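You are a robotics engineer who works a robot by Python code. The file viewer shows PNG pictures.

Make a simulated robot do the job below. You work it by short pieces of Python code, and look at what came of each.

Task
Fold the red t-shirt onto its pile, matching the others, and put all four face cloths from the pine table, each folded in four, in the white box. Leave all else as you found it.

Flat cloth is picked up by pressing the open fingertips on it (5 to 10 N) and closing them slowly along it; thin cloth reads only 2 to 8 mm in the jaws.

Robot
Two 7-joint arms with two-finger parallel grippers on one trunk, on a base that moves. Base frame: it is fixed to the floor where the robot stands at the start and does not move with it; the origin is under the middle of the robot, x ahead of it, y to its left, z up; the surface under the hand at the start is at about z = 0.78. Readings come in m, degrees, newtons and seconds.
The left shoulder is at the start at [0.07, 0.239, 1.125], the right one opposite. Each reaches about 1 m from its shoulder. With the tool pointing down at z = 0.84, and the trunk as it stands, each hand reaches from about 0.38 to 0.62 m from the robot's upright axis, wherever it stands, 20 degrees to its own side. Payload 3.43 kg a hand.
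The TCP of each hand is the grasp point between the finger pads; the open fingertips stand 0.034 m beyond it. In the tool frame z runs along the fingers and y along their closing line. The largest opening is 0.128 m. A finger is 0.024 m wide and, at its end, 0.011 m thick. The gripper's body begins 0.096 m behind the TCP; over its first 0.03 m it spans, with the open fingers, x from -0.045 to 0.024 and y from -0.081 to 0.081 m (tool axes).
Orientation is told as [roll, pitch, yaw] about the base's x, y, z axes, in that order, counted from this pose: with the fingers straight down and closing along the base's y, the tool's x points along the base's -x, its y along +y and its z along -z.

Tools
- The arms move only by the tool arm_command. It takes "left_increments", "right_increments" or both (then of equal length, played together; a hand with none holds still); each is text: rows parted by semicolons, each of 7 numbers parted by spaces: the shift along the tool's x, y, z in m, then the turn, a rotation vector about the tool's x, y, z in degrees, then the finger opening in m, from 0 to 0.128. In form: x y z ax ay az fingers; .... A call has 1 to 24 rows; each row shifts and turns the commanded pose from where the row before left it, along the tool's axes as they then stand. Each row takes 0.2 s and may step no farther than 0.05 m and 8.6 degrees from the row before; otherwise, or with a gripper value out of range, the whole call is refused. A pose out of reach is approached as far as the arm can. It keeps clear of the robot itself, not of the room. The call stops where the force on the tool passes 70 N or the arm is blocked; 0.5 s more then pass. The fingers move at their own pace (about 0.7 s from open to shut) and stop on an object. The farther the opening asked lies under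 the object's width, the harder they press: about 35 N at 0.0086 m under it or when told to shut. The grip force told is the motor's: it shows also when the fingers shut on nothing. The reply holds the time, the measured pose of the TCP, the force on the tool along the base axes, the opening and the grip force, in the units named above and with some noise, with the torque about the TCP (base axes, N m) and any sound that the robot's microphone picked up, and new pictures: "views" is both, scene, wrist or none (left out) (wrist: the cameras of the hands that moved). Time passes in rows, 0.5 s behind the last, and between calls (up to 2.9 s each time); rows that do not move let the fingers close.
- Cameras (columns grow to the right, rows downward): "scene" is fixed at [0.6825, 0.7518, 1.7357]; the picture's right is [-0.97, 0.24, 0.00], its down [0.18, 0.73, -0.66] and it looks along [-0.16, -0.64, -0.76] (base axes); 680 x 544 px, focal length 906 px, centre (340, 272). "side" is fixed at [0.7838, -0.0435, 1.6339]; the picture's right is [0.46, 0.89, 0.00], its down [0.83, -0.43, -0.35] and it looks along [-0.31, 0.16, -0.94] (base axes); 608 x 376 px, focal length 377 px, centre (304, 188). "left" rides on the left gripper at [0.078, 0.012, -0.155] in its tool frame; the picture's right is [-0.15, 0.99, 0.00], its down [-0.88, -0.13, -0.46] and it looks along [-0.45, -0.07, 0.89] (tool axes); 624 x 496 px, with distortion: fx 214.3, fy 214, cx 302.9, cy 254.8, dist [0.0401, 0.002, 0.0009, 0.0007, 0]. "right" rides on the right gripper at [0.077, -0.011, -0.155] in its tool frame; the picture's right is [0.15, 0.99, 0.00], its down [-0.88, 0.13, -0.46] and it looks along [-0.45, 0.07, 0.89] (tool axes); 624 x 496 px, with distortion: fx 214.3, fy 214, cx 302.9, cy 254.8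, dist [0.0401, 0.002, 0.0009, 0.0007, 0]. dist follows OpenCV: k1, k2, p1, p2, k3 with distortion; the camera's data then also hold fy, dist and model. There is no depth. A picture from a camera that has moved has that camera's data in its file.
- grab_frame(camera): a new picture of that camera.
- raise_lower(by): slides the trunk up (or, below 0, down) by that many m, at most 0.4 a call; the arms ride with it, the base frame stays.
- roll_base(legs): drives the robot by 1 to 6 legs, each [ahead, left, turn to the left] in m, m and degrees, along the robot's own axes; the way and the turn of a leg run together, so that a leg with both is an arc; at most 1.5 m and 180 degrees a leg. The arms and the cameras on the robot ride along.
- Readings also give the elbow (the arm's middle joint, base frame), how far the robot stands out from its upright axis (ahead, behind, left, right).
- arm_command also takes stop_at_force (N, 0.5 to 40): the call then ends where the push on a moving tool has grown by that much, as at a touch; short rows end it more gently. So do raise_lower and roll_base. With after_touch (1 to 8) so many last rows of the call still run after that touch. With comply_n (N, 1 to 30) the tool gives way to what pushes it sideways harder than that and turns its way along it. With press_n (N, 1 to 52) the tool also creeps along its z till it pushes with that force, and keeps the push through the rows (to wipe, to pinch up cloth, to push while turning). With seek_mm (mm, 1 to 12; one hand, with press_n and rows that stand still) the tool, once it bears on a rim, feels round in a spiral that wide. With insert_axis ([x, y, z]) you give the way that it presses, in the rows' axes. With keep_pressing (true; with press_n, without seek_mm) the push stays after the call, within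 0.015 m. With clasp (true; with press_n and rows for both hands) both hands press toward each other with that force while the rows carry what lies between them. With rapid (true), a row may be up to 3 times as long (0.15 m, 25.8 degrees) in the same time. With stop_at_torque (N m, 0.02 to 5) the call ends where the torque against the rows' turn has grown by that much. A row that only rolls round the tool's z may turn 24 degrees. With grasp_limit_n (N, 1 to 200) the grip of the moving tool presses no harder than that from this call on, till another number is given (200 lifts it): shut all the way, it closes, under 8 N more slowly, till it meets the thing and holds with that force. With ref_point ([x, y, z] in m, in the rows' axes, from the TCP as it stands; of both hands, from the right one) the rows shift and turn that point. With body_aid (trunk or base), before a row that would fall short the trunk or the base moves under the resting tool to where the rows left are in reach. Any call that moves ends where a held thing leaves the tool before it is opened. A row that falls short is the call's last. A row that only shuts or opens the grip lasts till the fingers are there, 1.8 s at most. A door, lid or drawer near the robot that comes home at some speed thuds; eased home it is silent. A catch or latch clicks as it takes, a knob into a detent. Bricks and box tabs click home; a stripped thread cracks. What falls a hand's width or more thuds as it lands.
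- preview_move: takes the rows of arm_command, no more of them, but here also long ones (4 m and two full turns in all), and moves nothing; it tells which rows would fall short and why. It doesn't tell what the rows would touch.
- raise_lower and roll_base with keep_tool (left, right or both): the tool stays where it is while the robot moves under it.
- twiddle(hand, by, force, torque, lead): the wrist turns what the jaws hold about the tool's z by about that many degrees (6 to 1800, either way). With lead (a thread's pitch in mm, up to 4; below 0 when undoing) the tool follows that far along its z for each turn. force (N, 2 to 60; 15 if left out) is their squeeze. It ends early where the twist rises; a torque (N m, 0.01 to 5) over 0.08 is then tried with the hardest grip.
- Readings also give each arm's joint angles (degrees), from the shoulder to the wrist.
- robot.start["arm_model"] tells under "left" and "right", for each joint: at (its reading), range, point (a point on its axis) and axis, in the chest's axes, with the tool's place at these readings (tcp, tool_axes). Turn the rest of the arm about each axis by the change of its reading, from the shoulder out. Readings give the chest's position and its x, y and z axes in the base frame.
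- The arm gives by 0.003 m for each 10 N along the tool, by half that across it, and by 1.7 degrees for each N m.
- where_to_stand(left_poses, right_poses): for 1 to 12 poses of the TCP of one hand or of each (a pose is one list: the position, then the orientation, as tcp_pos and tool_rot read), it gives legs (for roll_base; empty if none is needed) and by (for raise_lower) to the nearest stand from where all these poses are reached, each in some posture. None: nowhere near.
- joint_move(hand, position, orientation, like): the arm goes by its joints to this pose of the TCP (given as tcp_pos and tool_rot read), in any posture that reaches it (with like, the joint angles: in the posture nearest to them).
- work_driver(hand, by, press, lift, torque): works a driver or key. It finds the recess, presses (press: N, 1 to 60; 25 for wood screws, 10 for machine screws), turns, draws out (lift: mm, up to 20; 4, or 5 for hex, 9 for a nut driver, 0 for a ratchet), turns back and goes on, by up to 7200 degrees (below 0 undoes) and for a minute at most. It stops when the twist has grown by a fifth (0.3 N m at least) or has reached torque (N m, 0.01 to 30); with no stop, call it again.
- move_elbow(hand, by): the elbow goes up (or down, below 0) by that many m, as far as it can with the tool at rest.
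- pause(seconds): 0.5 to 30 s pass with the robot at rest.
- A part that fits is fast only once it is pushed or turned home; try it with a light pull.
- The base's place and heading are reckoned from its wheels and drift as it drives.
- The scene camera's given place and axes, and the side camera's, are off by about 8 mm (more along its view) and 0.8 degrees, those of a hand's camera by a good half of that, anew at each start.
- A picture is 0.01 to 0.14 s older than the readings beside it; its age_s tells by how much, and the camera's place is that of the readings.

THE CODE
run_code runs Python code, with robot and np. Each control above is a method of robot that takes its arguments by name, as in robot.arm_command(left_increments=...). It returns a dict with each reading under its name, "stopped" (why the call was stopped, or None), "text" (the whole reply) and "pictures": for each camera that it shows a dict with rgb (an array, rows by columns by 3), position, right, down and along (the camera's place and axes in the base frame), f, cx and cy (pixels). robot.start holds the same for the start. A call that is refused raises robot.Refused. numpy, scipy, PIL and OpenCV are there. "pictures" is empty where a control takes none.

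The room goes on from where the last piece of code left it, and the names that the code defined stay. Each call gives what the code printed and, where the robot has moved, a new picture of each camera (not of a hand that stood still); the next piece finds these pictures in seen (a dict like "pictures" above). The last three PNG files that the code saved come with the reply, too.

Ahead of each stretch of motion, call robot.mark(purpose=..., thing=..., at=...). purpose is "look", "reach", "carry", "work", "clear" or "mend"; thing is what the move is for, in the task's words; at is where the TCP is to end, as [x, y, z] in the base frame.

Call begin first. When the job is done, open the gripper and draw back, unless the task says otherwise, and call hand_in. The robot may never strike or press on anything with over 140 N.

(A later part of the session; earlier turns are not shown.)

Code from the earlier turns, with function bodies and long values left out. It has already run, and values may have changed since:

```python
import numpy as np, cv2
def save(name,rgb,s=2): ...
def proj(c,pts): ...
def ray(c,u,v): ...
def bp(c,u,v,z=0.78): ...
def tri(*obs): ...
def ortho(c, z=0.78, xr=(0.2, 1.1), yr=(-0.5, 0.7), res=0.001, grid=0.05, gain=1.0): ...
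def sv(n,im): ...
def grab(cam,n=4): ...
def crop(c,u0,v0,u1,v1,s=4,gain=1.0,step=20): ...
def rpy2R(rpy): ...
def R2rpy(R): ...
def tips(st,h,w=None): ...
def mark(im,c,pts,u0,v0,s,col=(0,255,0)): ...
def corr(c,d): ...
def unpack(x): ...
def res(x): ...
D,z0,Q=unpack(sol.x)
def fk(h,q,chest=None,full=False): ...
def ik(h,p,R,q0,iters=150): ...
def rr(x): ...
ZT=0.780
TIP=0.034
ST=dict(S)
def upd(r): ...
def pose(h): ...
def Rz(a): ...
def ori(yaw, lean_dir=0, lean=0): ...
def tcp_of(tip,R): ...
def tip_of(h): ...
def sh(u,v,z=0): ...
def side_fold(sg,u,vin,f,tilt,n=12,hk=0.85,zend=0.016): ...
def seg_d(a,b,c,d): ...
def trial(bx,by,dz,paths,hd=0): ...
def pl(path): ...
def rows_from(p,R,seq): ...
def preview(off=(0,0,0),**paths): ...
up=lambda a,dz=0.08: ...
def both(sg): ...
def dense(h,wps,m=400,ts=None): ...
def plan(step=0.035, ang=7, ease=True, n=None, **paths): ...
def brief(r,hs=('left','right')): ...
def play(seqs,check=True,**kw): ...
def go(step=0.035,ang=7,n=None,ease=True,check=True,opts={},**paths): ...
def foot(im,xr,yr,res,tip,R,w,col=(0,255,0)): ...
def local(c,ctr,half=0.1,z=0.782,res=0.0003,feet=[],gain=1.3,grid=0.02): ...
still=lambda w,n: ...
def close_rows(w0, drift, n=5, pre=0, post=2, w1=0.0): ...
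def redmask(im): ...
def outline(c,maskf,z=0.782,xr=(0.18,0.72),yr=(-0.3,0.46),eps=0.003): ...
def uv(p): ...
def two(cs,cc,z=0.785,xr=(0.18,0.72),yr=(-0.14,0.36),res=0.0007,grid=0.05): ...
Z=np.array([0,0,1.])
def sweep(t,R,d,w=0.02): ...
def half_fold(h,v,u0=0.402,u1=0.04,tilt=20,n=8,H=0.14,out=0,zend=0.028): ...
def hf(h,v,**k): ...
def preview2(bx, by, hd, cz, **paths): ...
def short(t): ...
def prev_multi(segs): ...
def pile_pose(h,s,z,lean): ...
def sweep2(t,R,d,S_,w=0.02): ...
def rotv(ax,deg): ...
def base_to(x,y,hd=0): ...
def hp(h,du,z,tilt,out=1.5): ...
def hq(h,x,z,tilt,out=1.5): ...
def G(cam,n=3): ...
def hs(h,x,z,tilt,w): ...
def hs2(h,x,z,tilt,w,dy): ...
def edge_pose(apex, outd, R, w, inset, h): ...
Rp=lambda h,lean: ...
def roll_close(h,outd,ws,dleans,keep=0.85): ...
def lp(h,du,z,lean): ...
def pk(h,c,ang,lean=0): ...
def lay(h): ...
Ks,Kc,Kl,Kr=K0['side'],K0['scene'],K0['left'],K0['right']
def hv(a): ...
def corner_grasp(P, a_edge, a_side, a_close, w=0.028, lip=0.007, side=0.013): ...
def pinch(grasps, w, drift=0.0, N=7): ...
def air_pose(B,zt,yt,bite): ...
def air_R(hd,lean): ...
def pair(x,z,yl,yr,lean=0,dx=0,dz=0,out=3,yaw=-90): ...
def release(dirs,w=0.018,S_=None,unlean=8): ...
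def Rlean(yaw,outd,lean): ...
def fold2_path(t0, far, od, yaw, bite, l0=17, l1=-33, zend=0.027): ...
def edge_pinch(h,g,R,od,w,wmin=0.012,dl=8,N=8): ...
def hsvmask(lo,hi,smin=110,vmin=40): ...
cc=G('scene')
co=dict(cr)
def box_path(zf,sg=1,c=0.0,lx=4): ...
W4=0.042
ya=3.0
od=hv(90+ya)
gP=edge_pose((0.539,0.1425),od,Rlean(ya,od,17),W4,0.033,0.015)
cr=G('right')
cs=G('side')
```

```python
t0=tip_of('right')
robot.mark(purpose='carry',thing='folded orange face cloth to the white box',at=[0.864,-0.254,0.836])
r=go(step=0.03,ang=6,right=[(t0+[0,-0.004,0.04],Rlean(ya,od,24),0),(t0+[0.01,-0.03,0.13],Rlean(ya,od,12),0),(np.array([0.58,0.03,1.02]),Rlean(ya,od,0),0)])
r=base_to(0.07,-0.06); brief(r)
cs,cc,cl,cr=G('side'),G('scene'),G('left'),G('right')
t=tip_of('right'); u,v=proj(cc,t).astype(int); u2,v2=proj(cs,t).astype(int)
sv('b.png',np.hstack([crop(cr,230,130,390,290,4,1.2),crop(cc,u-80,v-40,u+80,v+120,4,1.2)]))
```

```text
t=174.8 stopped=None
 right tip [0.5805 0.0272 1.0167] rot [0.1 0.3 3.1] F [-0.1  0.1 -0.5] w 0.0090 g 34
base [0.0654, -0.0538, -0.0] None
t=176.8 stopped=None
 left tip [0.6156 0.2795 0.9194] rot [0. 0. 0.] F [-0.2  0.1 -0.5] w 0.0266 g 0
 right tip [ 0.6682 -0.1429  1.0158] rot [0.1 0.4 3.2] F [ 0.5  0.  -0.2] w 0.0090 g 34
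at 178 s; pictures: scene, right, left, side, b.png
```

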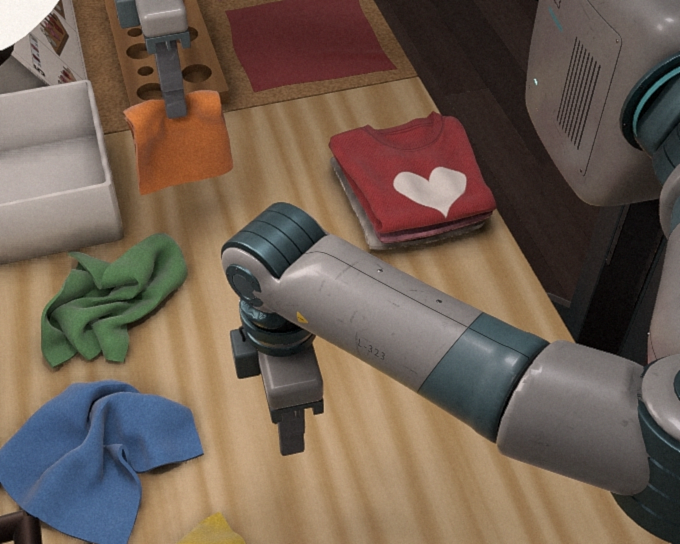

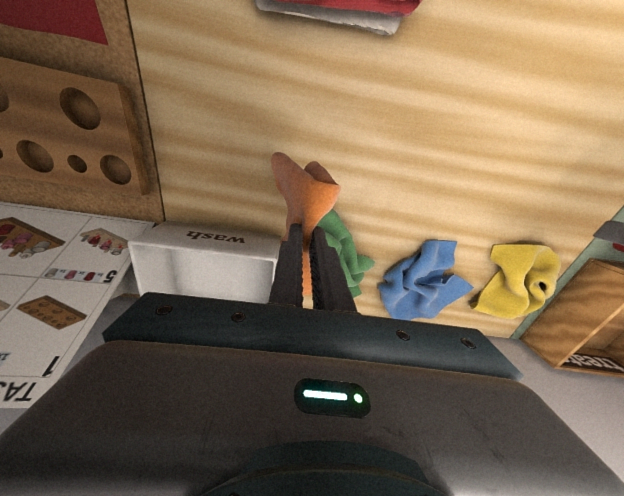

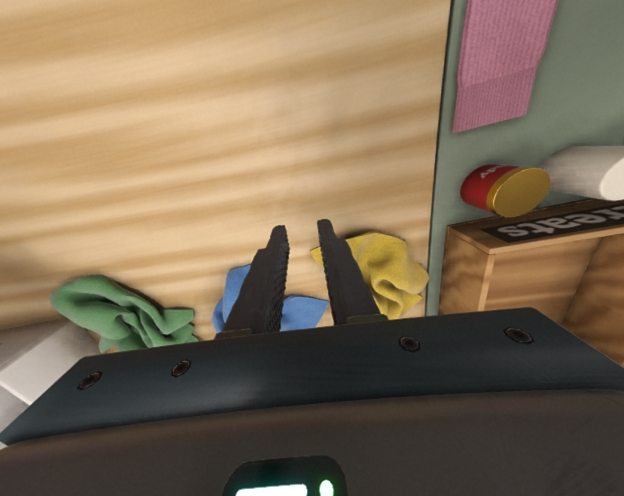

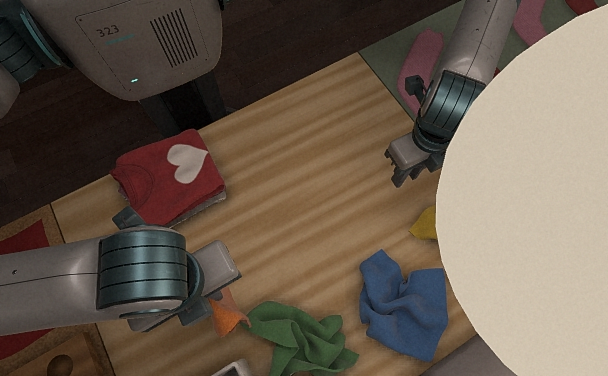

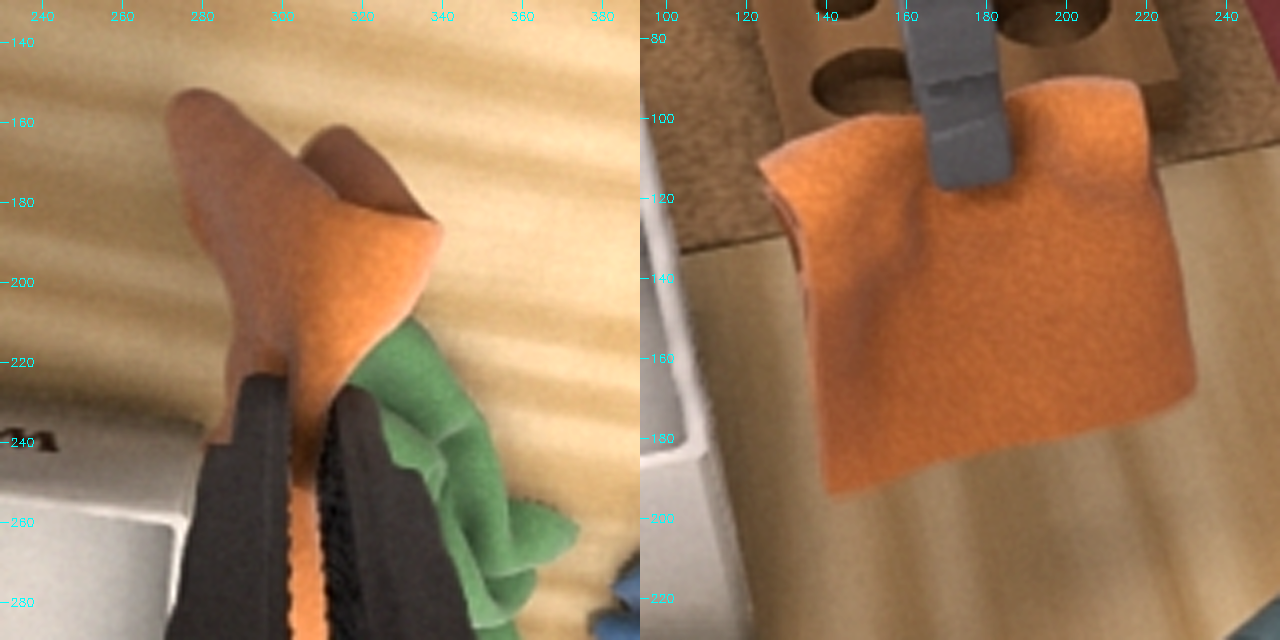

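```python
sv('a.png',np.hstack([crop(cr,420,225,520,300,7,1.0,10),crop(cl,290,215,390,290,7,1.1,10)]))
sv('b.png',crop(cr,110,205,300,315,7,1.0,10))
print(proj(cr,Q['bl']),proj(cr,Q['ye']),proj(cl,Q['ye']))
print(bp(cr,456.5,241,0.783)-Q['bl'],bp(cr,494,245,0.783)-Q['ye'],bp(cl,310,252,0.783)-Q['ye'])
for uv_ in[(278,258),(128,241)]: print(bp(cr,*uv_,0.877))
print(bp(cr,280,237,0.78),bp(cr,162,223,0.78))
```

```text
[455.6669 242.1512] [492.0491 245.6044] [309.8318 251.4687]
[-0.003  -0.0003  0.0008] [-0.0022  0.0025  0.0006] [0.0007 0.0002 0.0006]
[ 0.7712 -0.1657  0.877 ]
[ 0.7876 -0.4093  0.877 ]
[ 0.772  -0.1703  0.78  ] [ 0.7895 -0.4106  0.78  ]
at 178 s; pictures: a.png, b.png
```

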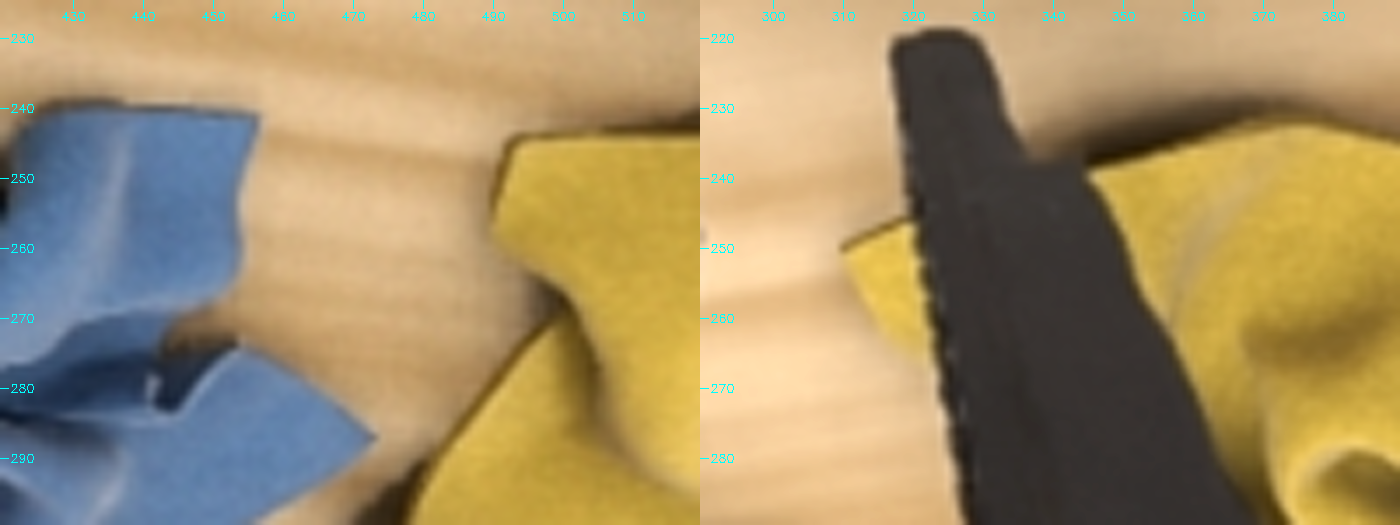

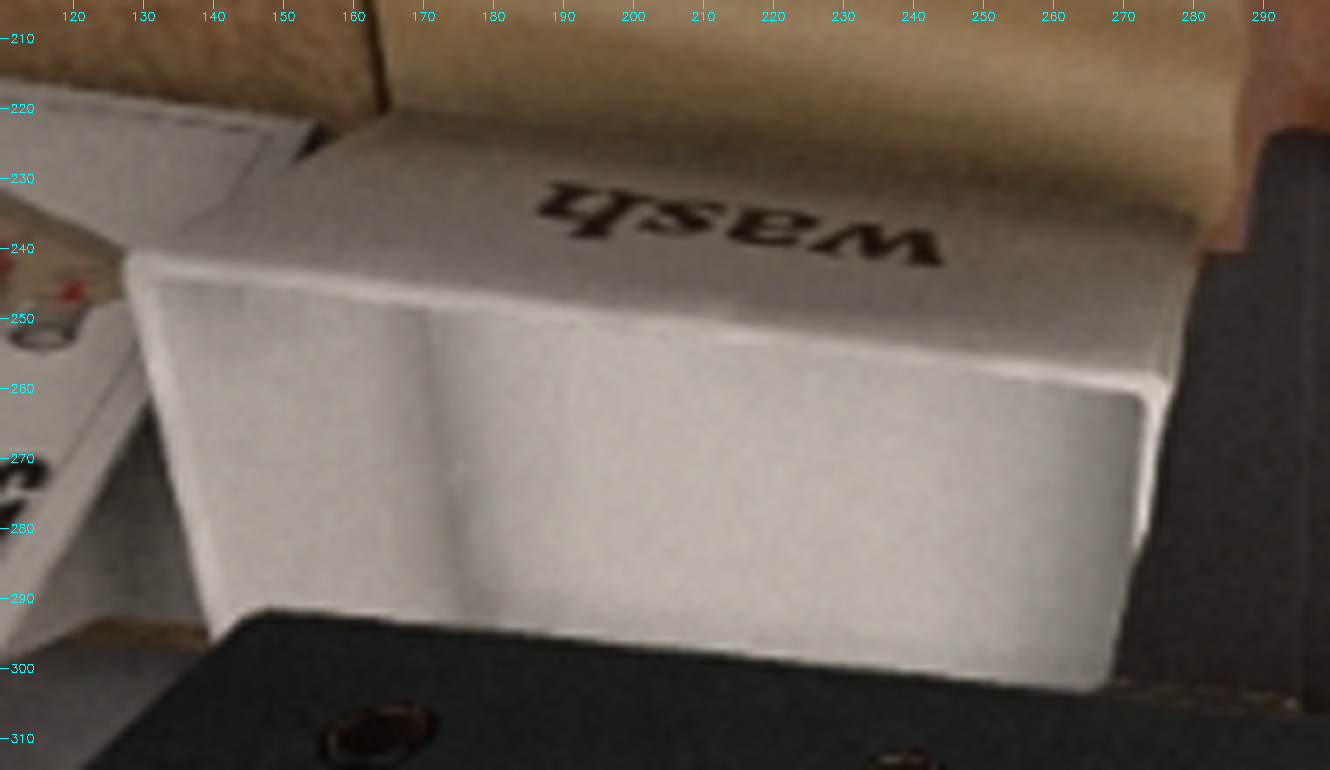

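```python
OFF=np.array([-0.001,0.0,0]); cs,cc=G('side'),G('scene')
print('board foot',bp(cr,153,222,0.78),'board top',tri((co,582,243),(cr,31,408)))
print('edge pt',tri((cr,118,290),(cc,12,56)))
BA=3.9; bd=hv(90+BA); BX=np.array([0.866,-0.283,0])
BP=box_path(0.785,1,0.0,lx=2)
for b in BP: print(b[0])
print(short(preview(right=[(np.array([0.78,-0.27,1.025]),ori(BA,180,4))]+BP)))
```

```text
board foot [ 0.7909 -0.4276  0.78  ] board top (array([ 0.9465, -0.4263,  1.0421]), [0.0027168830252999724, 0.002716883025299813])
edge pt (array([ 0.8773, -0.4262,  0.9139]), [0.015438319559408126, 0.015438319559408187])
[ 0.8697 -0.3379  1.02  ]
[ 0.8697 -0.3379  0.91  ]
[ 0.8687 -0.3229  0.883 ]
[ 0.866 -0.283  0.845]
[ 0.8631 -0.2401  0.803 ]
OK
at 178 s; pictures: scene, side
```

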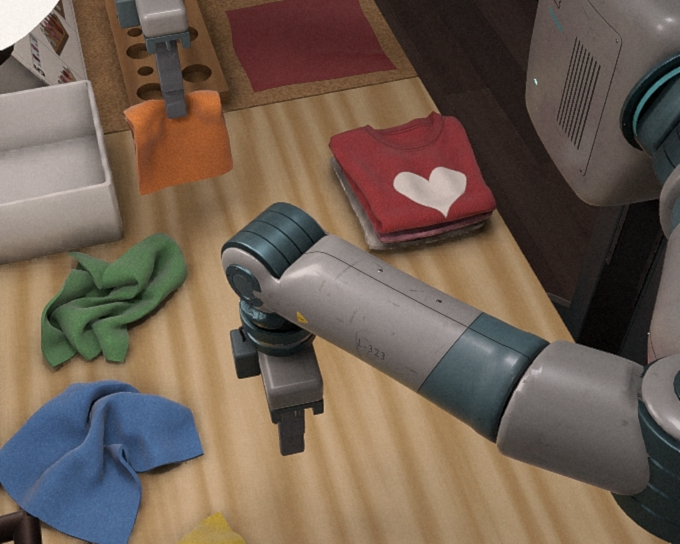

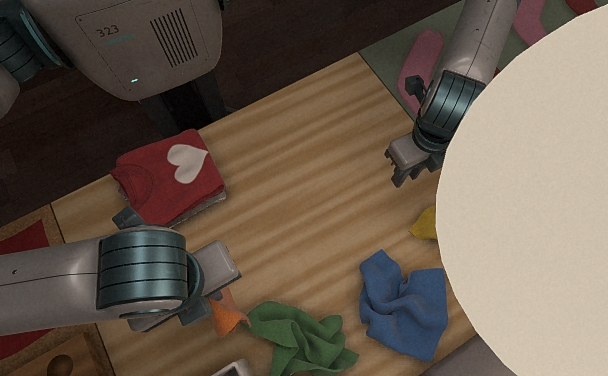

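```python
print('tip',tip_of('right'),'lower half end',tri((cr,314,161),(cc,232,168)),'upper half end',bp(cr,278,153,0.905))
def bxp(s,z,l,lx=2,dx=0): 
    p=BX+bd*s+hv(BA)*dx; p[2]=z; return (p,rotv([0,1,0],-lx)@Rlean(BA,bd,l),0)
r=go(step=0.03,ang=5,right=[(np.array([0.78,-0.235,1.022]),rotv([0,1,0],-4)@Rlean(BA,bd,5),0),bxp(-0.022,1.01,10,6),bxp(-0.035,0.95,12,4),bxp(-0.038,0.905,13,2)])
cs,cc,cr=G('side'),G('scene'),G('right')
sv('b.png',np.hstack([crop(cr,200,110,400,310,4,1.2),crop(cc,0,40,160,240,4,1.1)]))
```

```text
tip [ 0.6682 -0.1429  1.0158] lower half end (array([ 0.6064, -0.1411,  0.9057]), [0.0007386048271137664, 0.0007386048271137942]) upper half end [ 0.6059 -0.1881  0.905 ]
t=181.1 stopped=None
 right tip [ 0.8685 -0.3203  0.9055] rot [-13.2  -2.2   3.9] F [-0.2 -1.6 -0.1] w 0.0089 g 32
at 181 s; pictures: scene, right, side, b.png
```

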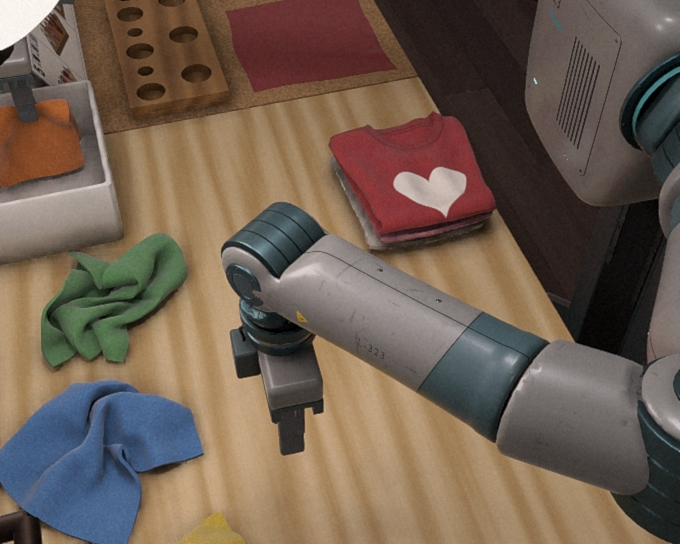

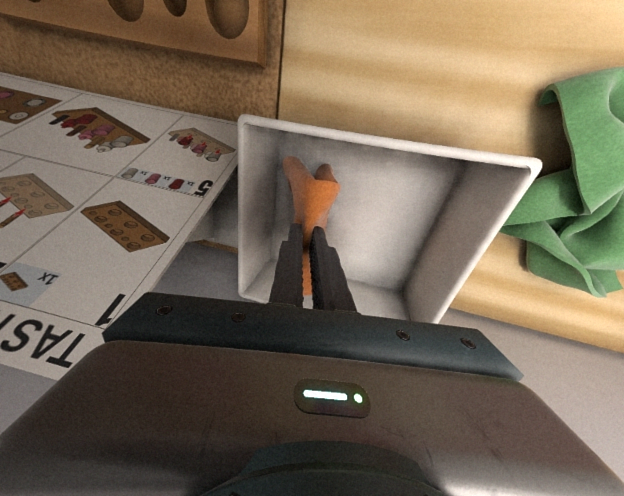

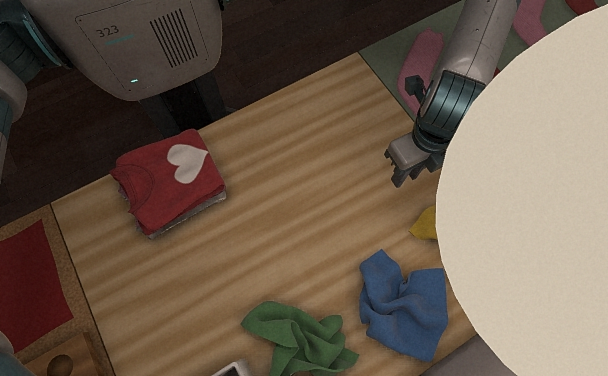

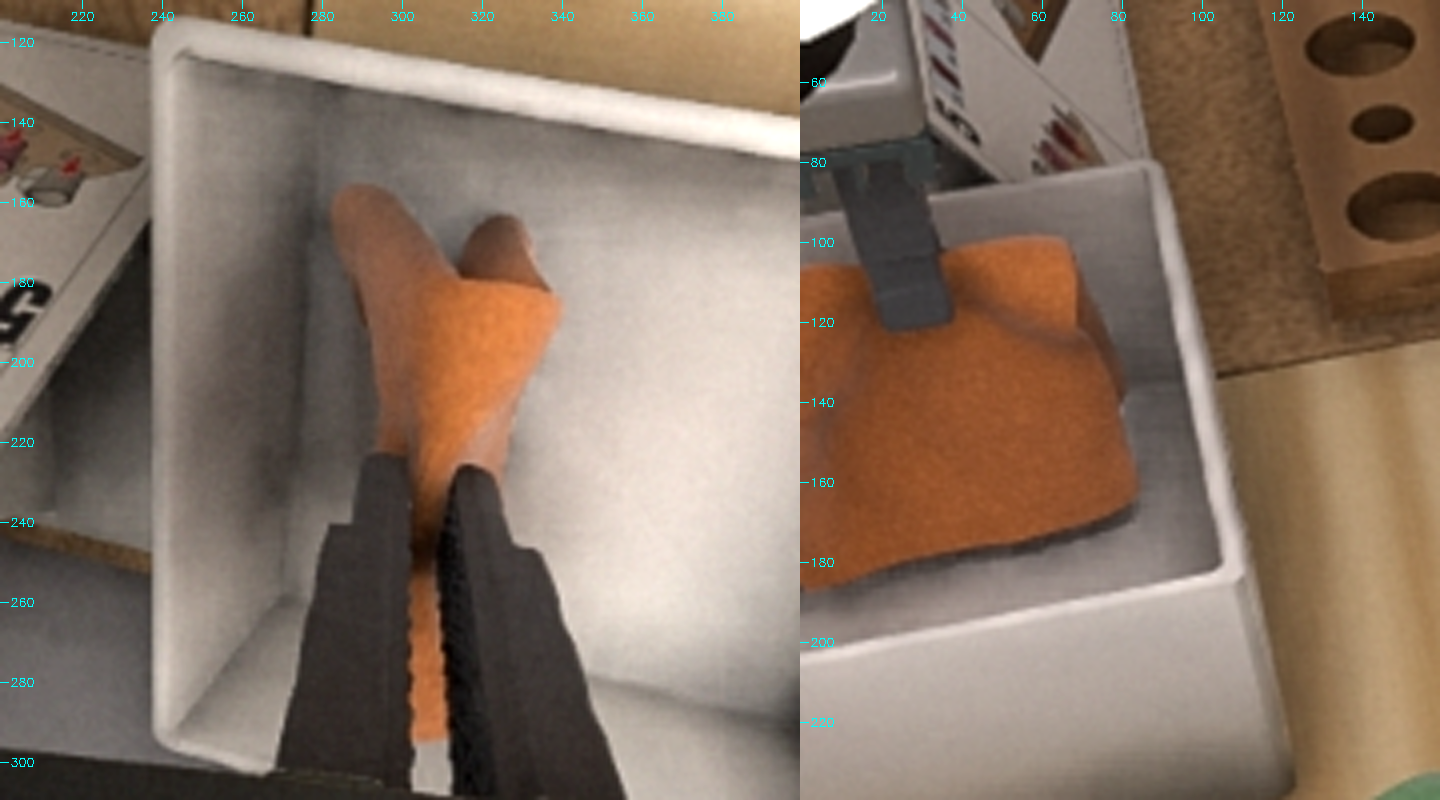

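```python
r=go(step=0.014,ang=3,right=[bxp(-0.055,0.896,14),bxp(-0.045,0.882,15),bxp(-0.012,0.855,19),bxp(0.016,0.826,23),bxp(0.034,0.805,25)],opts=dict(stop_at_force=8))
cs,cc,cr=G('side'),G('scene'),G('right')
sv('b.png',np.hstack([crop(cr,170,110,370,310,4,1.2),crop(cc,0,60,160,260,4,1.1)]))
```

```text
t=188.4 stopped=None
 right tip [ 0.8635 -0.2489  0.805 ] rot [-24.9  -1.7   4.2] F [-0.5 -2.6  0.6] w 0.0088 g 33
at 188 s; pictures: scene, right, side, b.png
```

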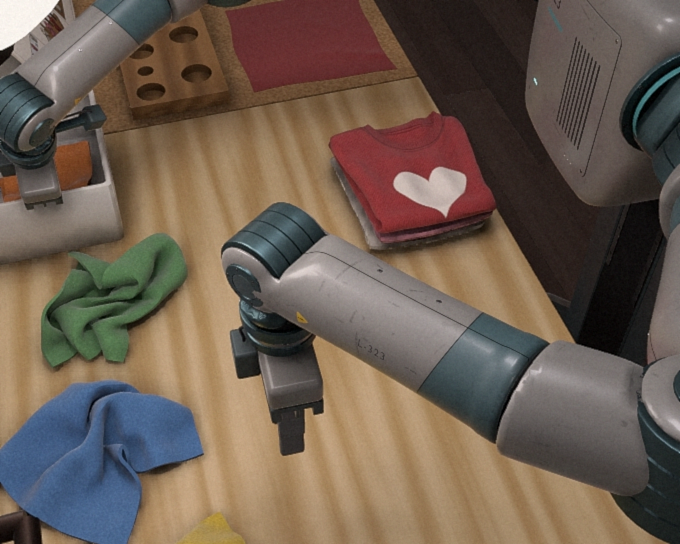

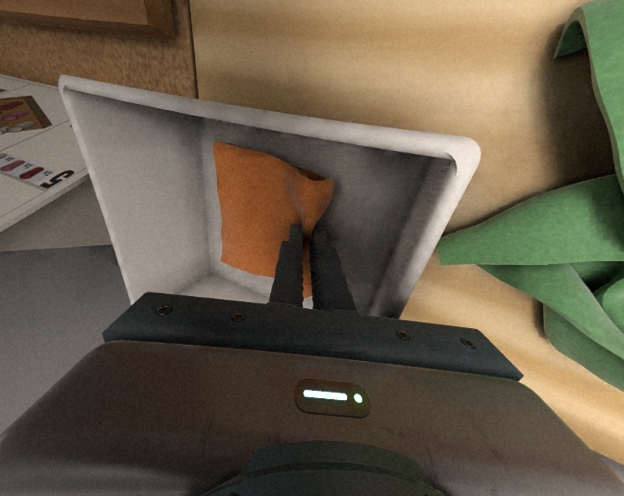

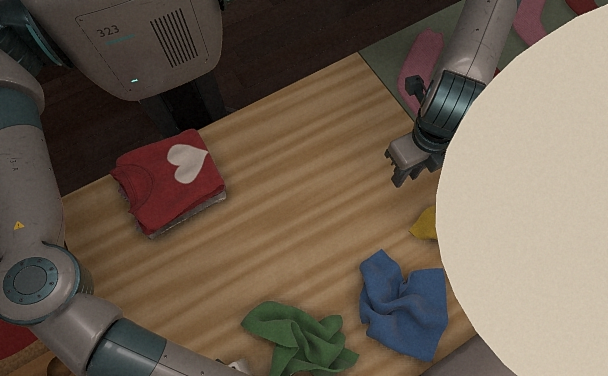

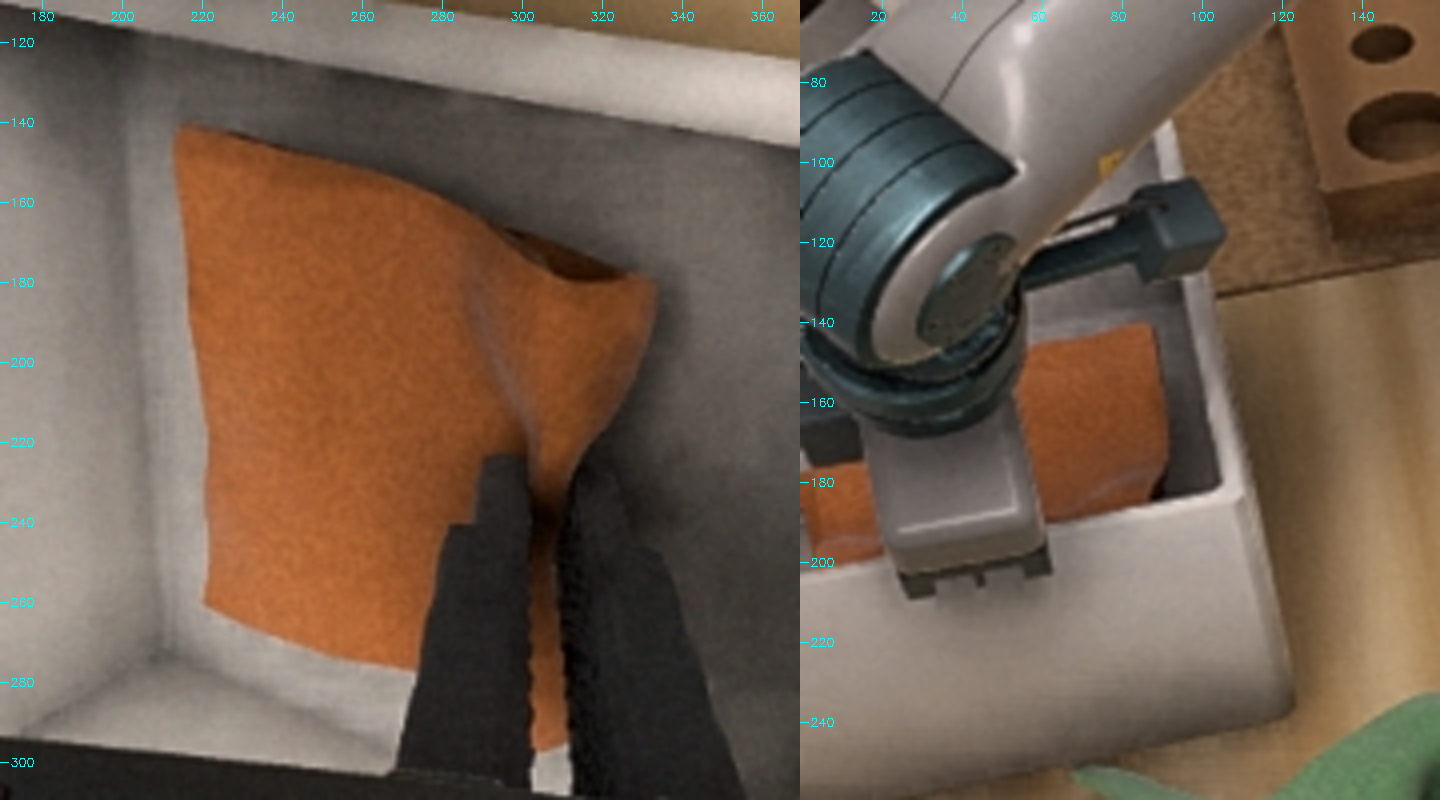

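```python
def box_release(s0,z0,l0=25):
    E=[(0,0.001,l0),(0.001,0.003,l0),(0.004,0.008,l0-2),(0.011,0.02,l0-5),(0.018,0.045,l0-9),(0.02,0.08,l0-13),(0.02,0.115,l0-16),(0.02,0.13,l0-17)]
    sq=[]
    for a,b,l in E:
        t,R,_=bxp(s0+a,z0+b,l); sq.append((tcp_of(t,R),R,0.024))
    return play({'right':sq})
robot.mark(purpose='clear',thing='orange face cloth in the white box',at=[0.862,-0.225,0.97])
r=box_release(0.034,0.805)
cs,cc,cl,cr=G('side',4),G('scene',4),G('left'),G('right',4); cr1=cr
sv('a.png',np.hstack([crop(cr,150,110,350,310,4,1.2),crop(cc,0,60,160,260,4,1.1)]))
sv('b.png',crop(cr,380,60,624,330,4,1.1,10))
```

```text
t=190.6 stopped=None
 right tip [ 0.8619 -0.2291  0.9346] rot [-8.3 -2.1  3.5] F [ 0.1 -1.1  0.1] w 0.0238 g 0
at 191 s; pictures: scene, right, side, a.png, b.png
```

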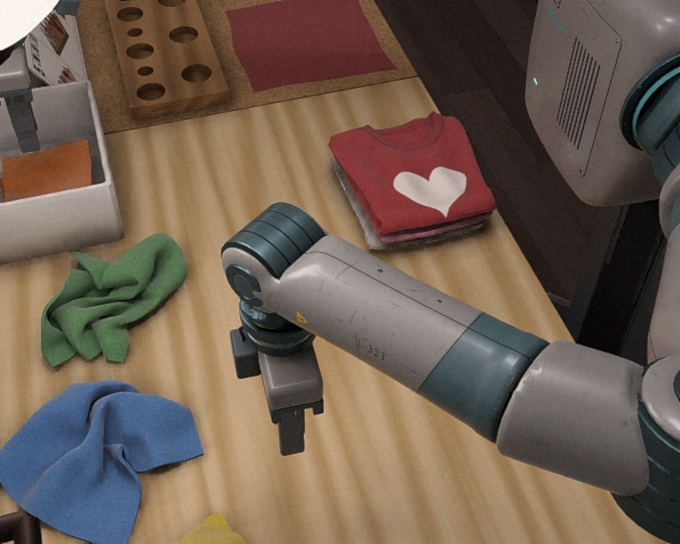

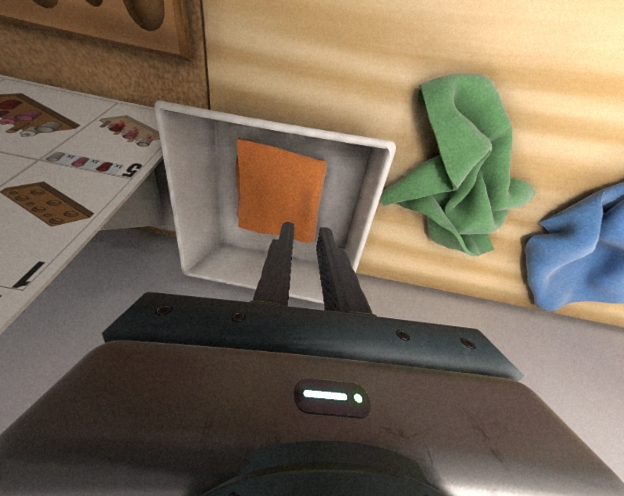

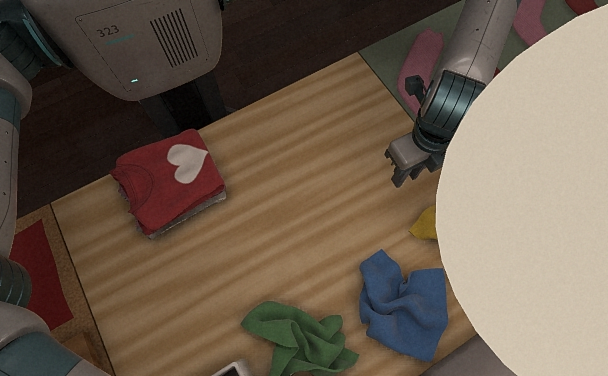

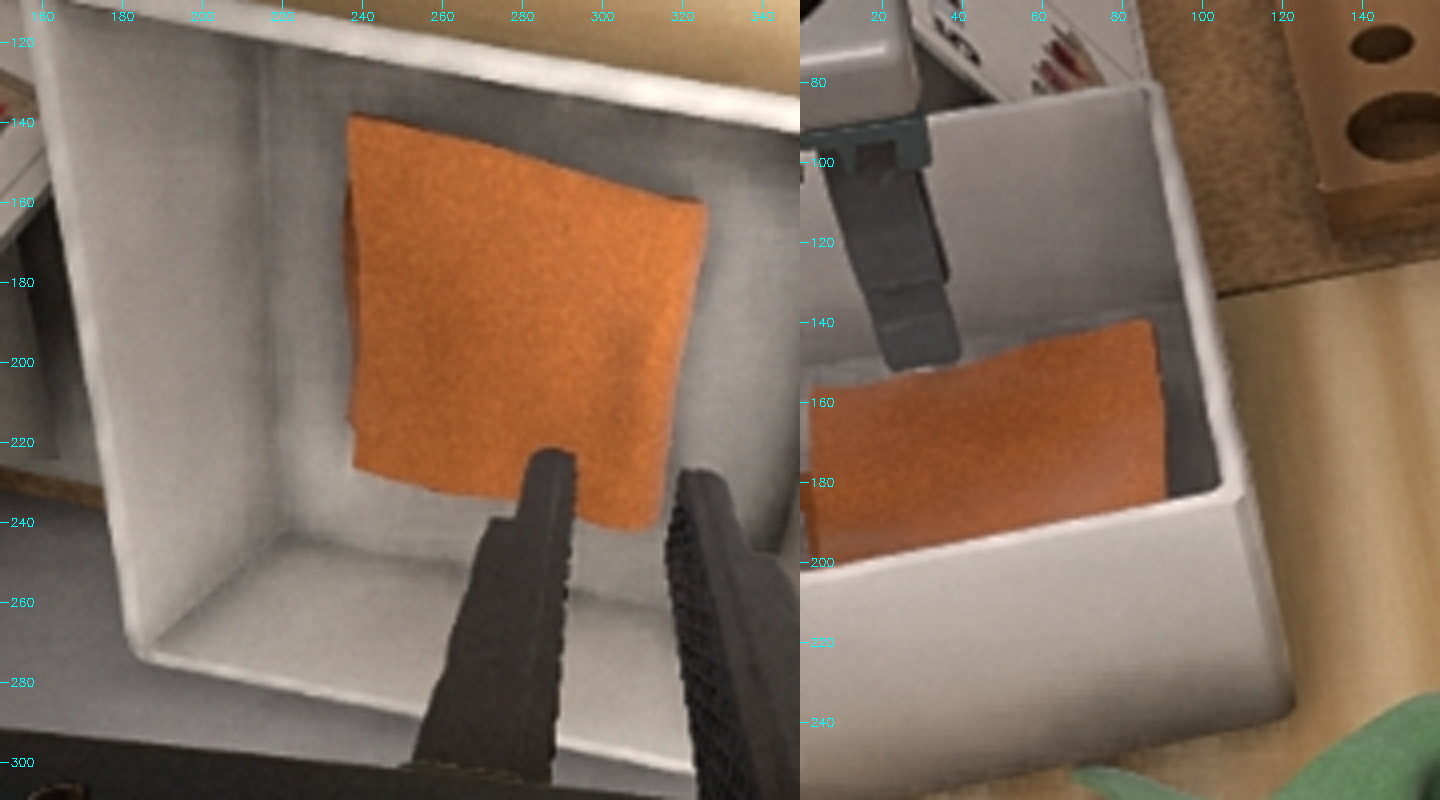

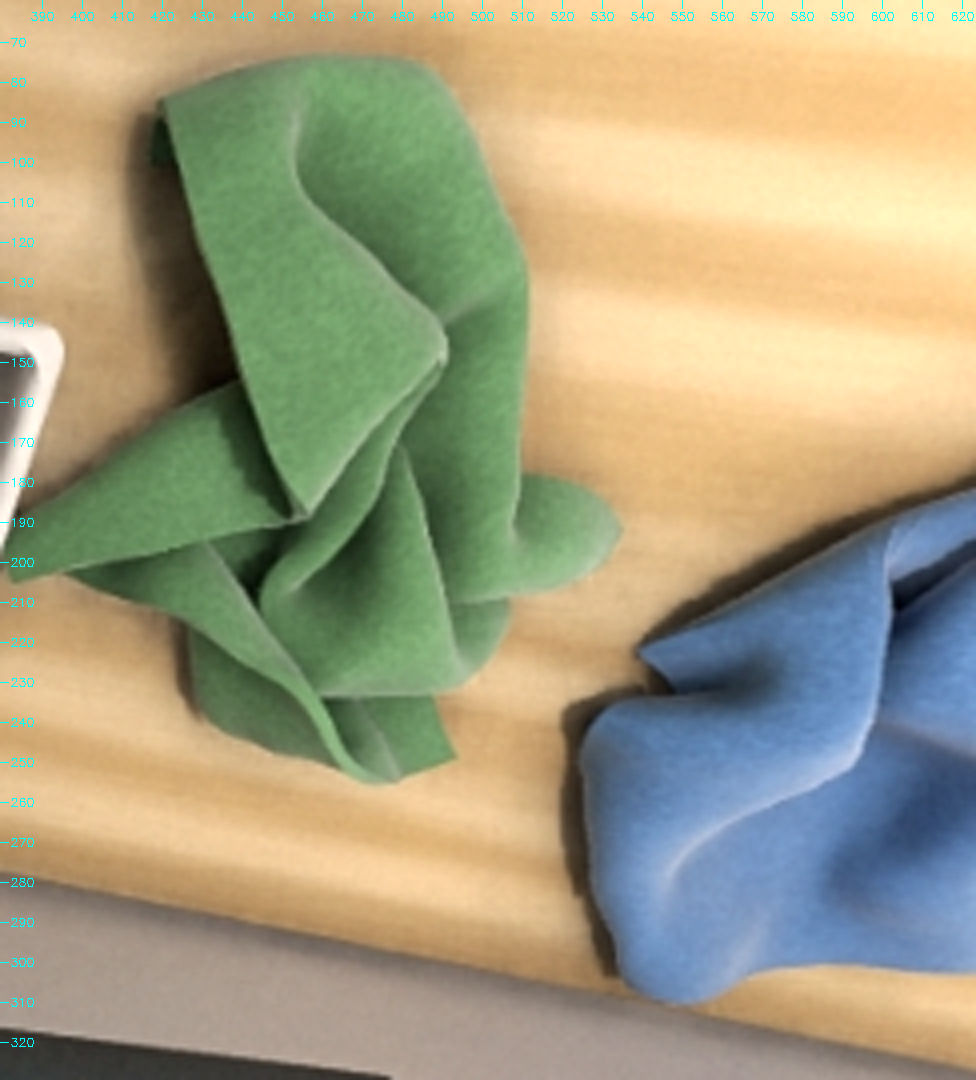

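```python
print('G1',tri((cr,493,249),(cs,359,354),(cc,52,366)))
print('G5',tri((cr,455,188),(cs,298,347),(cc,101,288)))
print('G4',tri((cr,381,203),(cc,68,252)))
print('G5 edge end',tri((cr,420,85),(cs,240,323),(cc,160,232)))
print('G5 other',tri((cr,490,147),(cs,291,321),(cc,139,283)))
print('G2',tri((cr,535,191),(cs,341,315),(cc,123,362)))
print('G1 e1',tri((cr,487,234),(cs,343,347),(cc,76,351)),'G1 e2',tri((cr,474,255),(cs,345,368),(cc,41,345)))
sv('a.png',np.hstack([ortho(c,0.786,(0.8,0.93),(-0.04,0.09),0.00026,0.02,g) for c,g in((cs,1.7),(cc,1.3),(cr,1.1))]))
sv('b.png',np.hstack([crop(cs,255,295,365,376,8,1.8,10),crop(cc,35,270,116,378,6,1.4,10)]))
```

```text
G1 (array([0.8728, 0.0439, 0.7948]), [0.0013493187209225146, 0.0011399447344985878, 0.0012270924366727005])
G5 (array([ 0.8027, -0.0584,  0.8088]), [0.0019193437260614696, 0.0009723923644620935, 0.0010334493714645888])
G4 (array([ 0.8425, -0.1381,  0.8036]), [0.0014786434689432336, 0.0014786434689432184])
G5 edge end (array([ 0.7114, -0.1458,  0.8048]), [0.0029219090179463435, 0.00378243917705321, 0.005749836479947805])
G5 other (array([ 0.7529, -0.0495,  0.8149]), [0.001312728557741317, 0.0006241322182036642, 0.0008782475662616325])
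G2 (array([0.7886, 0.0497, 0.7831]), [0.0019575747104083456, 0.002171491212969179, 0.0006345098568501262])
G1 e1 (array([0.8478, 0.0233, 0.7922]), [0.004835099942660703, 0.001225304934636614, 0.0037521445355321705]) G1 e2 (array([0.8826, 0.0118, 0.8062]), [0.0036222713815021474, 0.005705960330059969, 0.003433559794081982])
at 191 s; pictures: a.png, b.png
```

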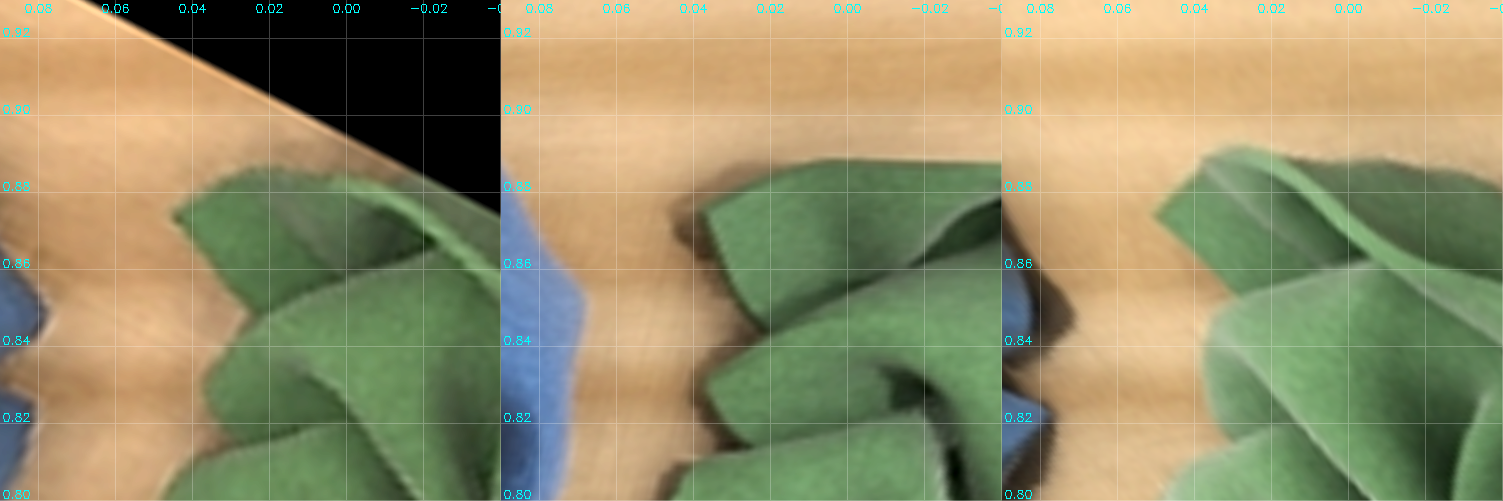

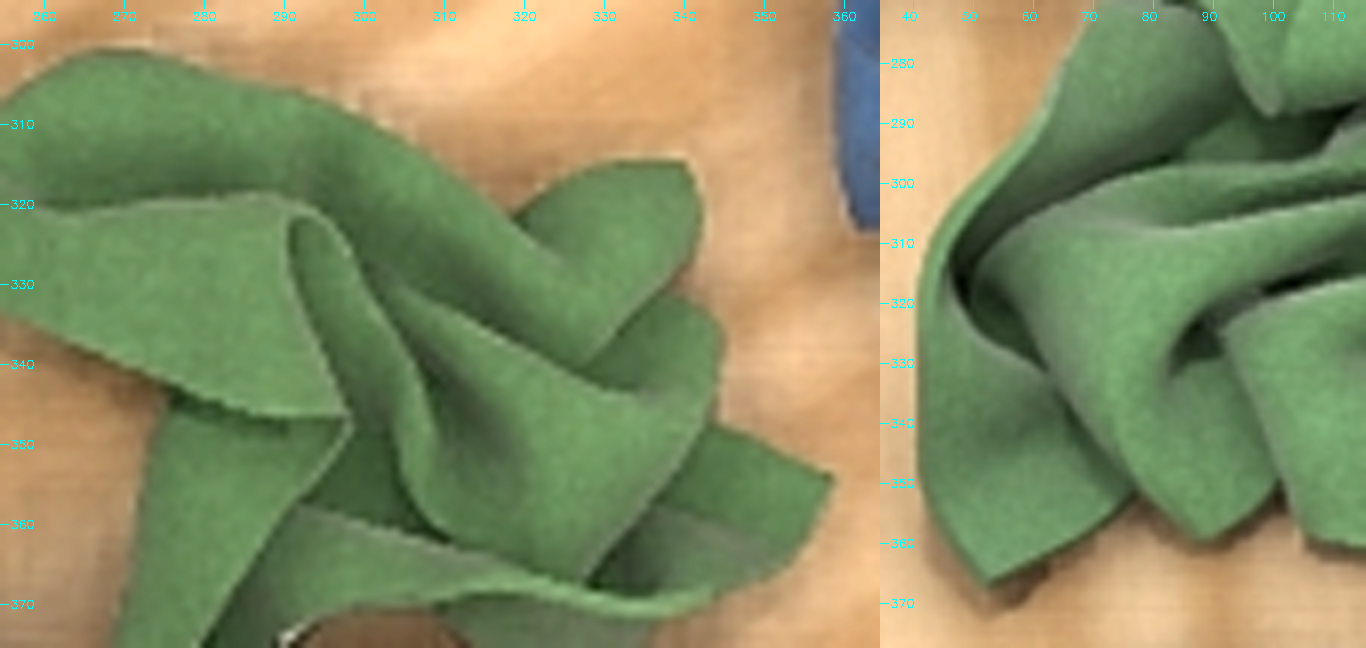

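```python
def air_R(hd,lean,yflip=False):
    zt=hv(hd)*np.sin(np.radians(lean))-Z*np.cos(np.radians(lean)); return air_pose(np.zeros(3),zt,hv(hd+(-90 if yflip else 90)),0)[1]
WG=0.030; dG=hv(-100)
gG=np.array([0.8725,0.044,ZT+0.003])+dG*(0.024-WG/2)
RG=rotv(-np.cross(Z,hv(-10))*-1,0)@ori(-10,170,7); RG=rotv(np.cross(Z,-dG),4)@RG
robot.mark(purpose='reach',thing='corner of the green face cloth',at=list(tcp_of(gG,RG)))
RW=(np.array([0.58,-0.27,0.95]),air_R(90,45,True),0.03)
Lw=[(np.array([0.73,0.16,0.905]),ori(-4,170,4),WG),(np.array([0.83,0.06,0.87]),RG,WG),(gG+0.055*Z-0.004*hv(-10),RG,WG)]
Rw=[(np.array([0.76,-0.25,0.95]),ori(-25,-90,5),0.03),(np.array([0.65,-0.27,0.95]),ori(-60,-90,25),0.03),RW]
print(short(preview(left=Lw+[(gG,RG)],right=Rw+[RW])))
r=go(step=0.04,ang=7.5,left=Lw,right=Rw)
cl=G('left')
sv('b.png',np.hstack([local(cl,gG,half=0.07,res=0.0002,z=0.792,feet=[(gG,RG,WG)],gain=1.3),crop(cl,230,150,405,325,4,1.3)[:699]]))
```

```text
OK
t=195.2 stopped=None
 left tip [0.8668 0.0348 0.8385] rot [-3.8 -7.  -9.7] F [-0.2  0.1 -0.3] w 0.0296 g 0
 right tip [ 0.5795 -0.2709  0.9495] rot [  0.4  45.1 -89.5] F [ 3.4  5.2 -0.6] w 0.0298 g 0
at 195 s; pictures: scene, right, left, side, b.png
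```

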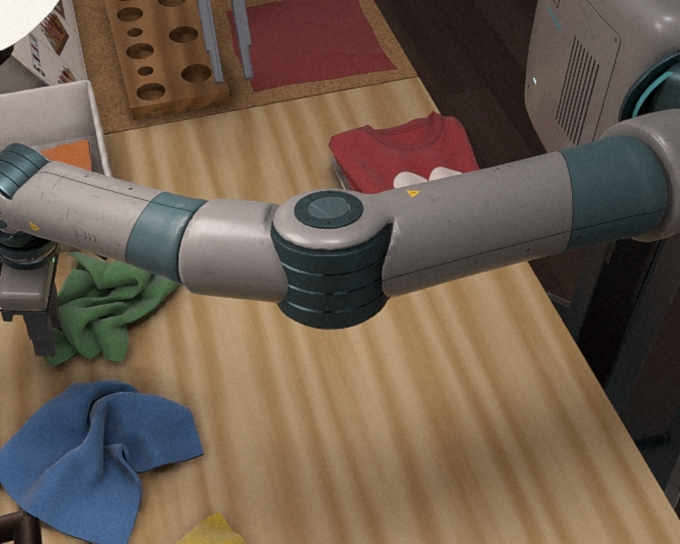

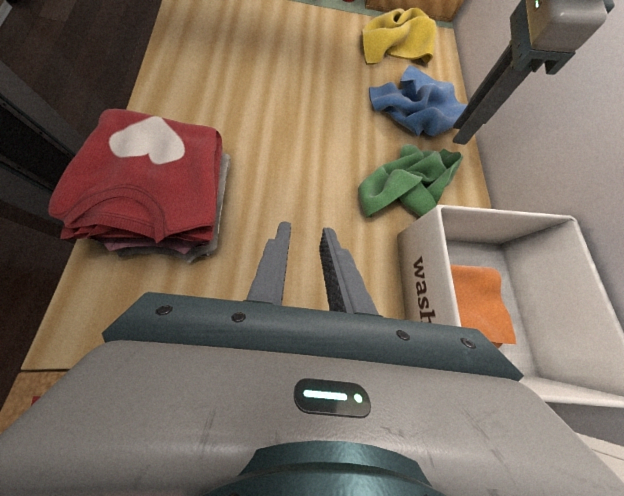

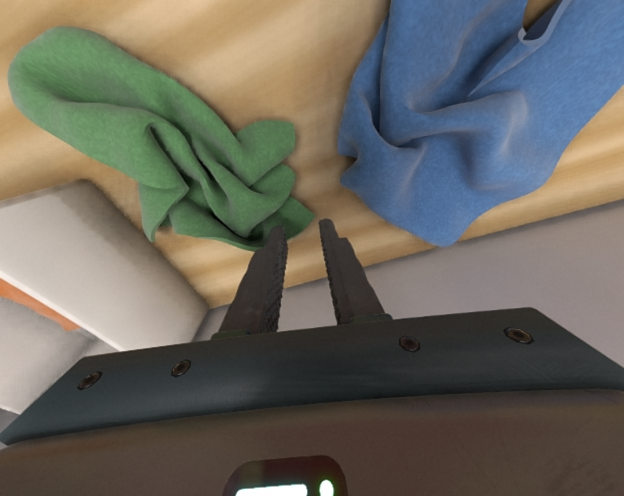

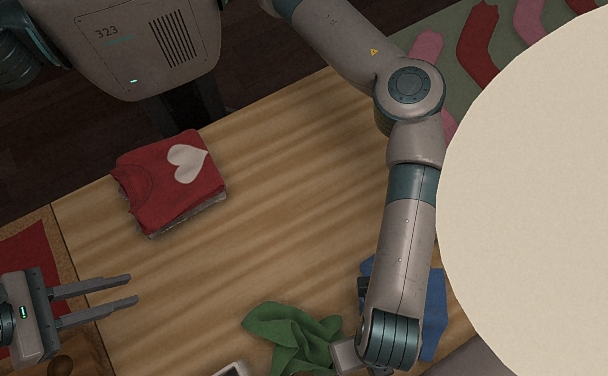

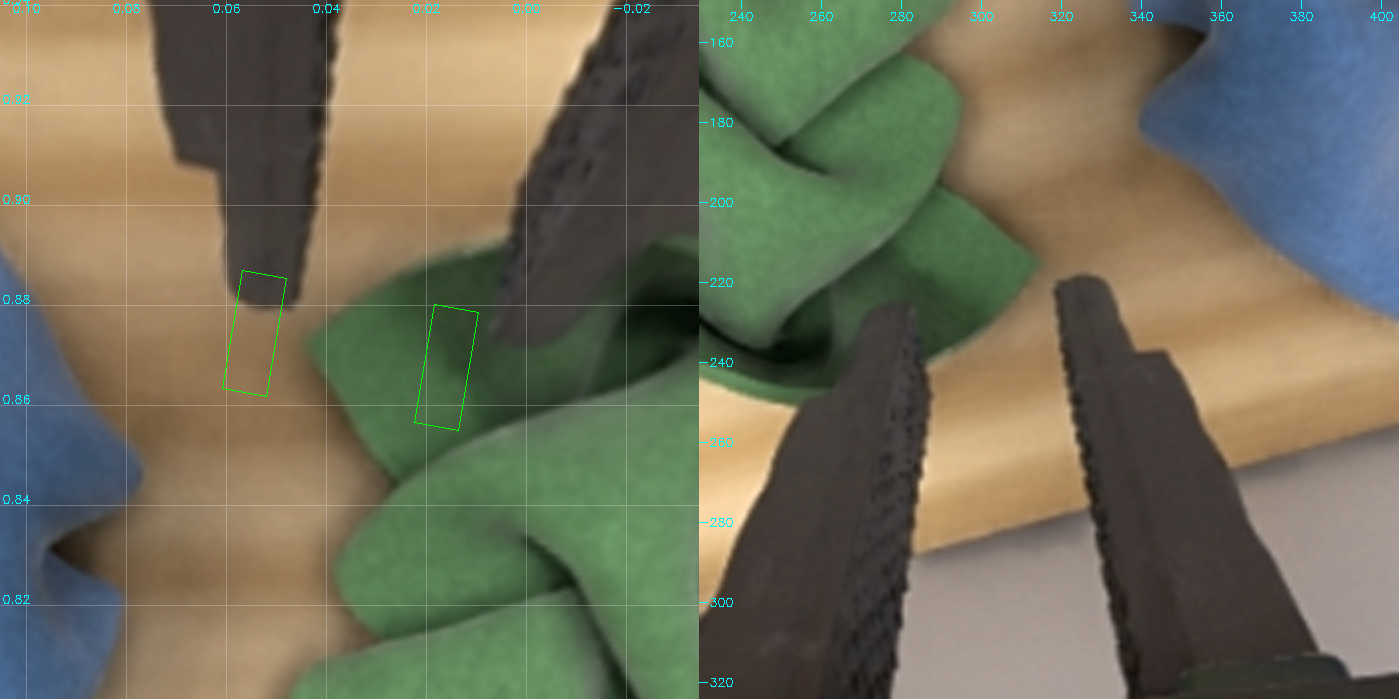

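```python
r=pinch({'left':(gG+[0.001,-0.001,0],RG,dG)},WG,0.010)
cl=G('left'); sv('b.png',crop(cl,230,150,405,325,4,1.3))
```

```text
t=196.5 stopped=None
 left tip [0.8717 0.034  0.7886] rot [-4.3 -6.9 -9.2] F [ 0.1 -0.2  0.7] w 0.0296 g 0
t=199.2 stopped=None
 left tip [0.8716 0.0249 0.7861] rot [-4.2 -7.2 -9.2] F [0.4 2.6 7.1] w 0.0020 g 35
at 199 s; pictures: scene, left, side, b.png
```

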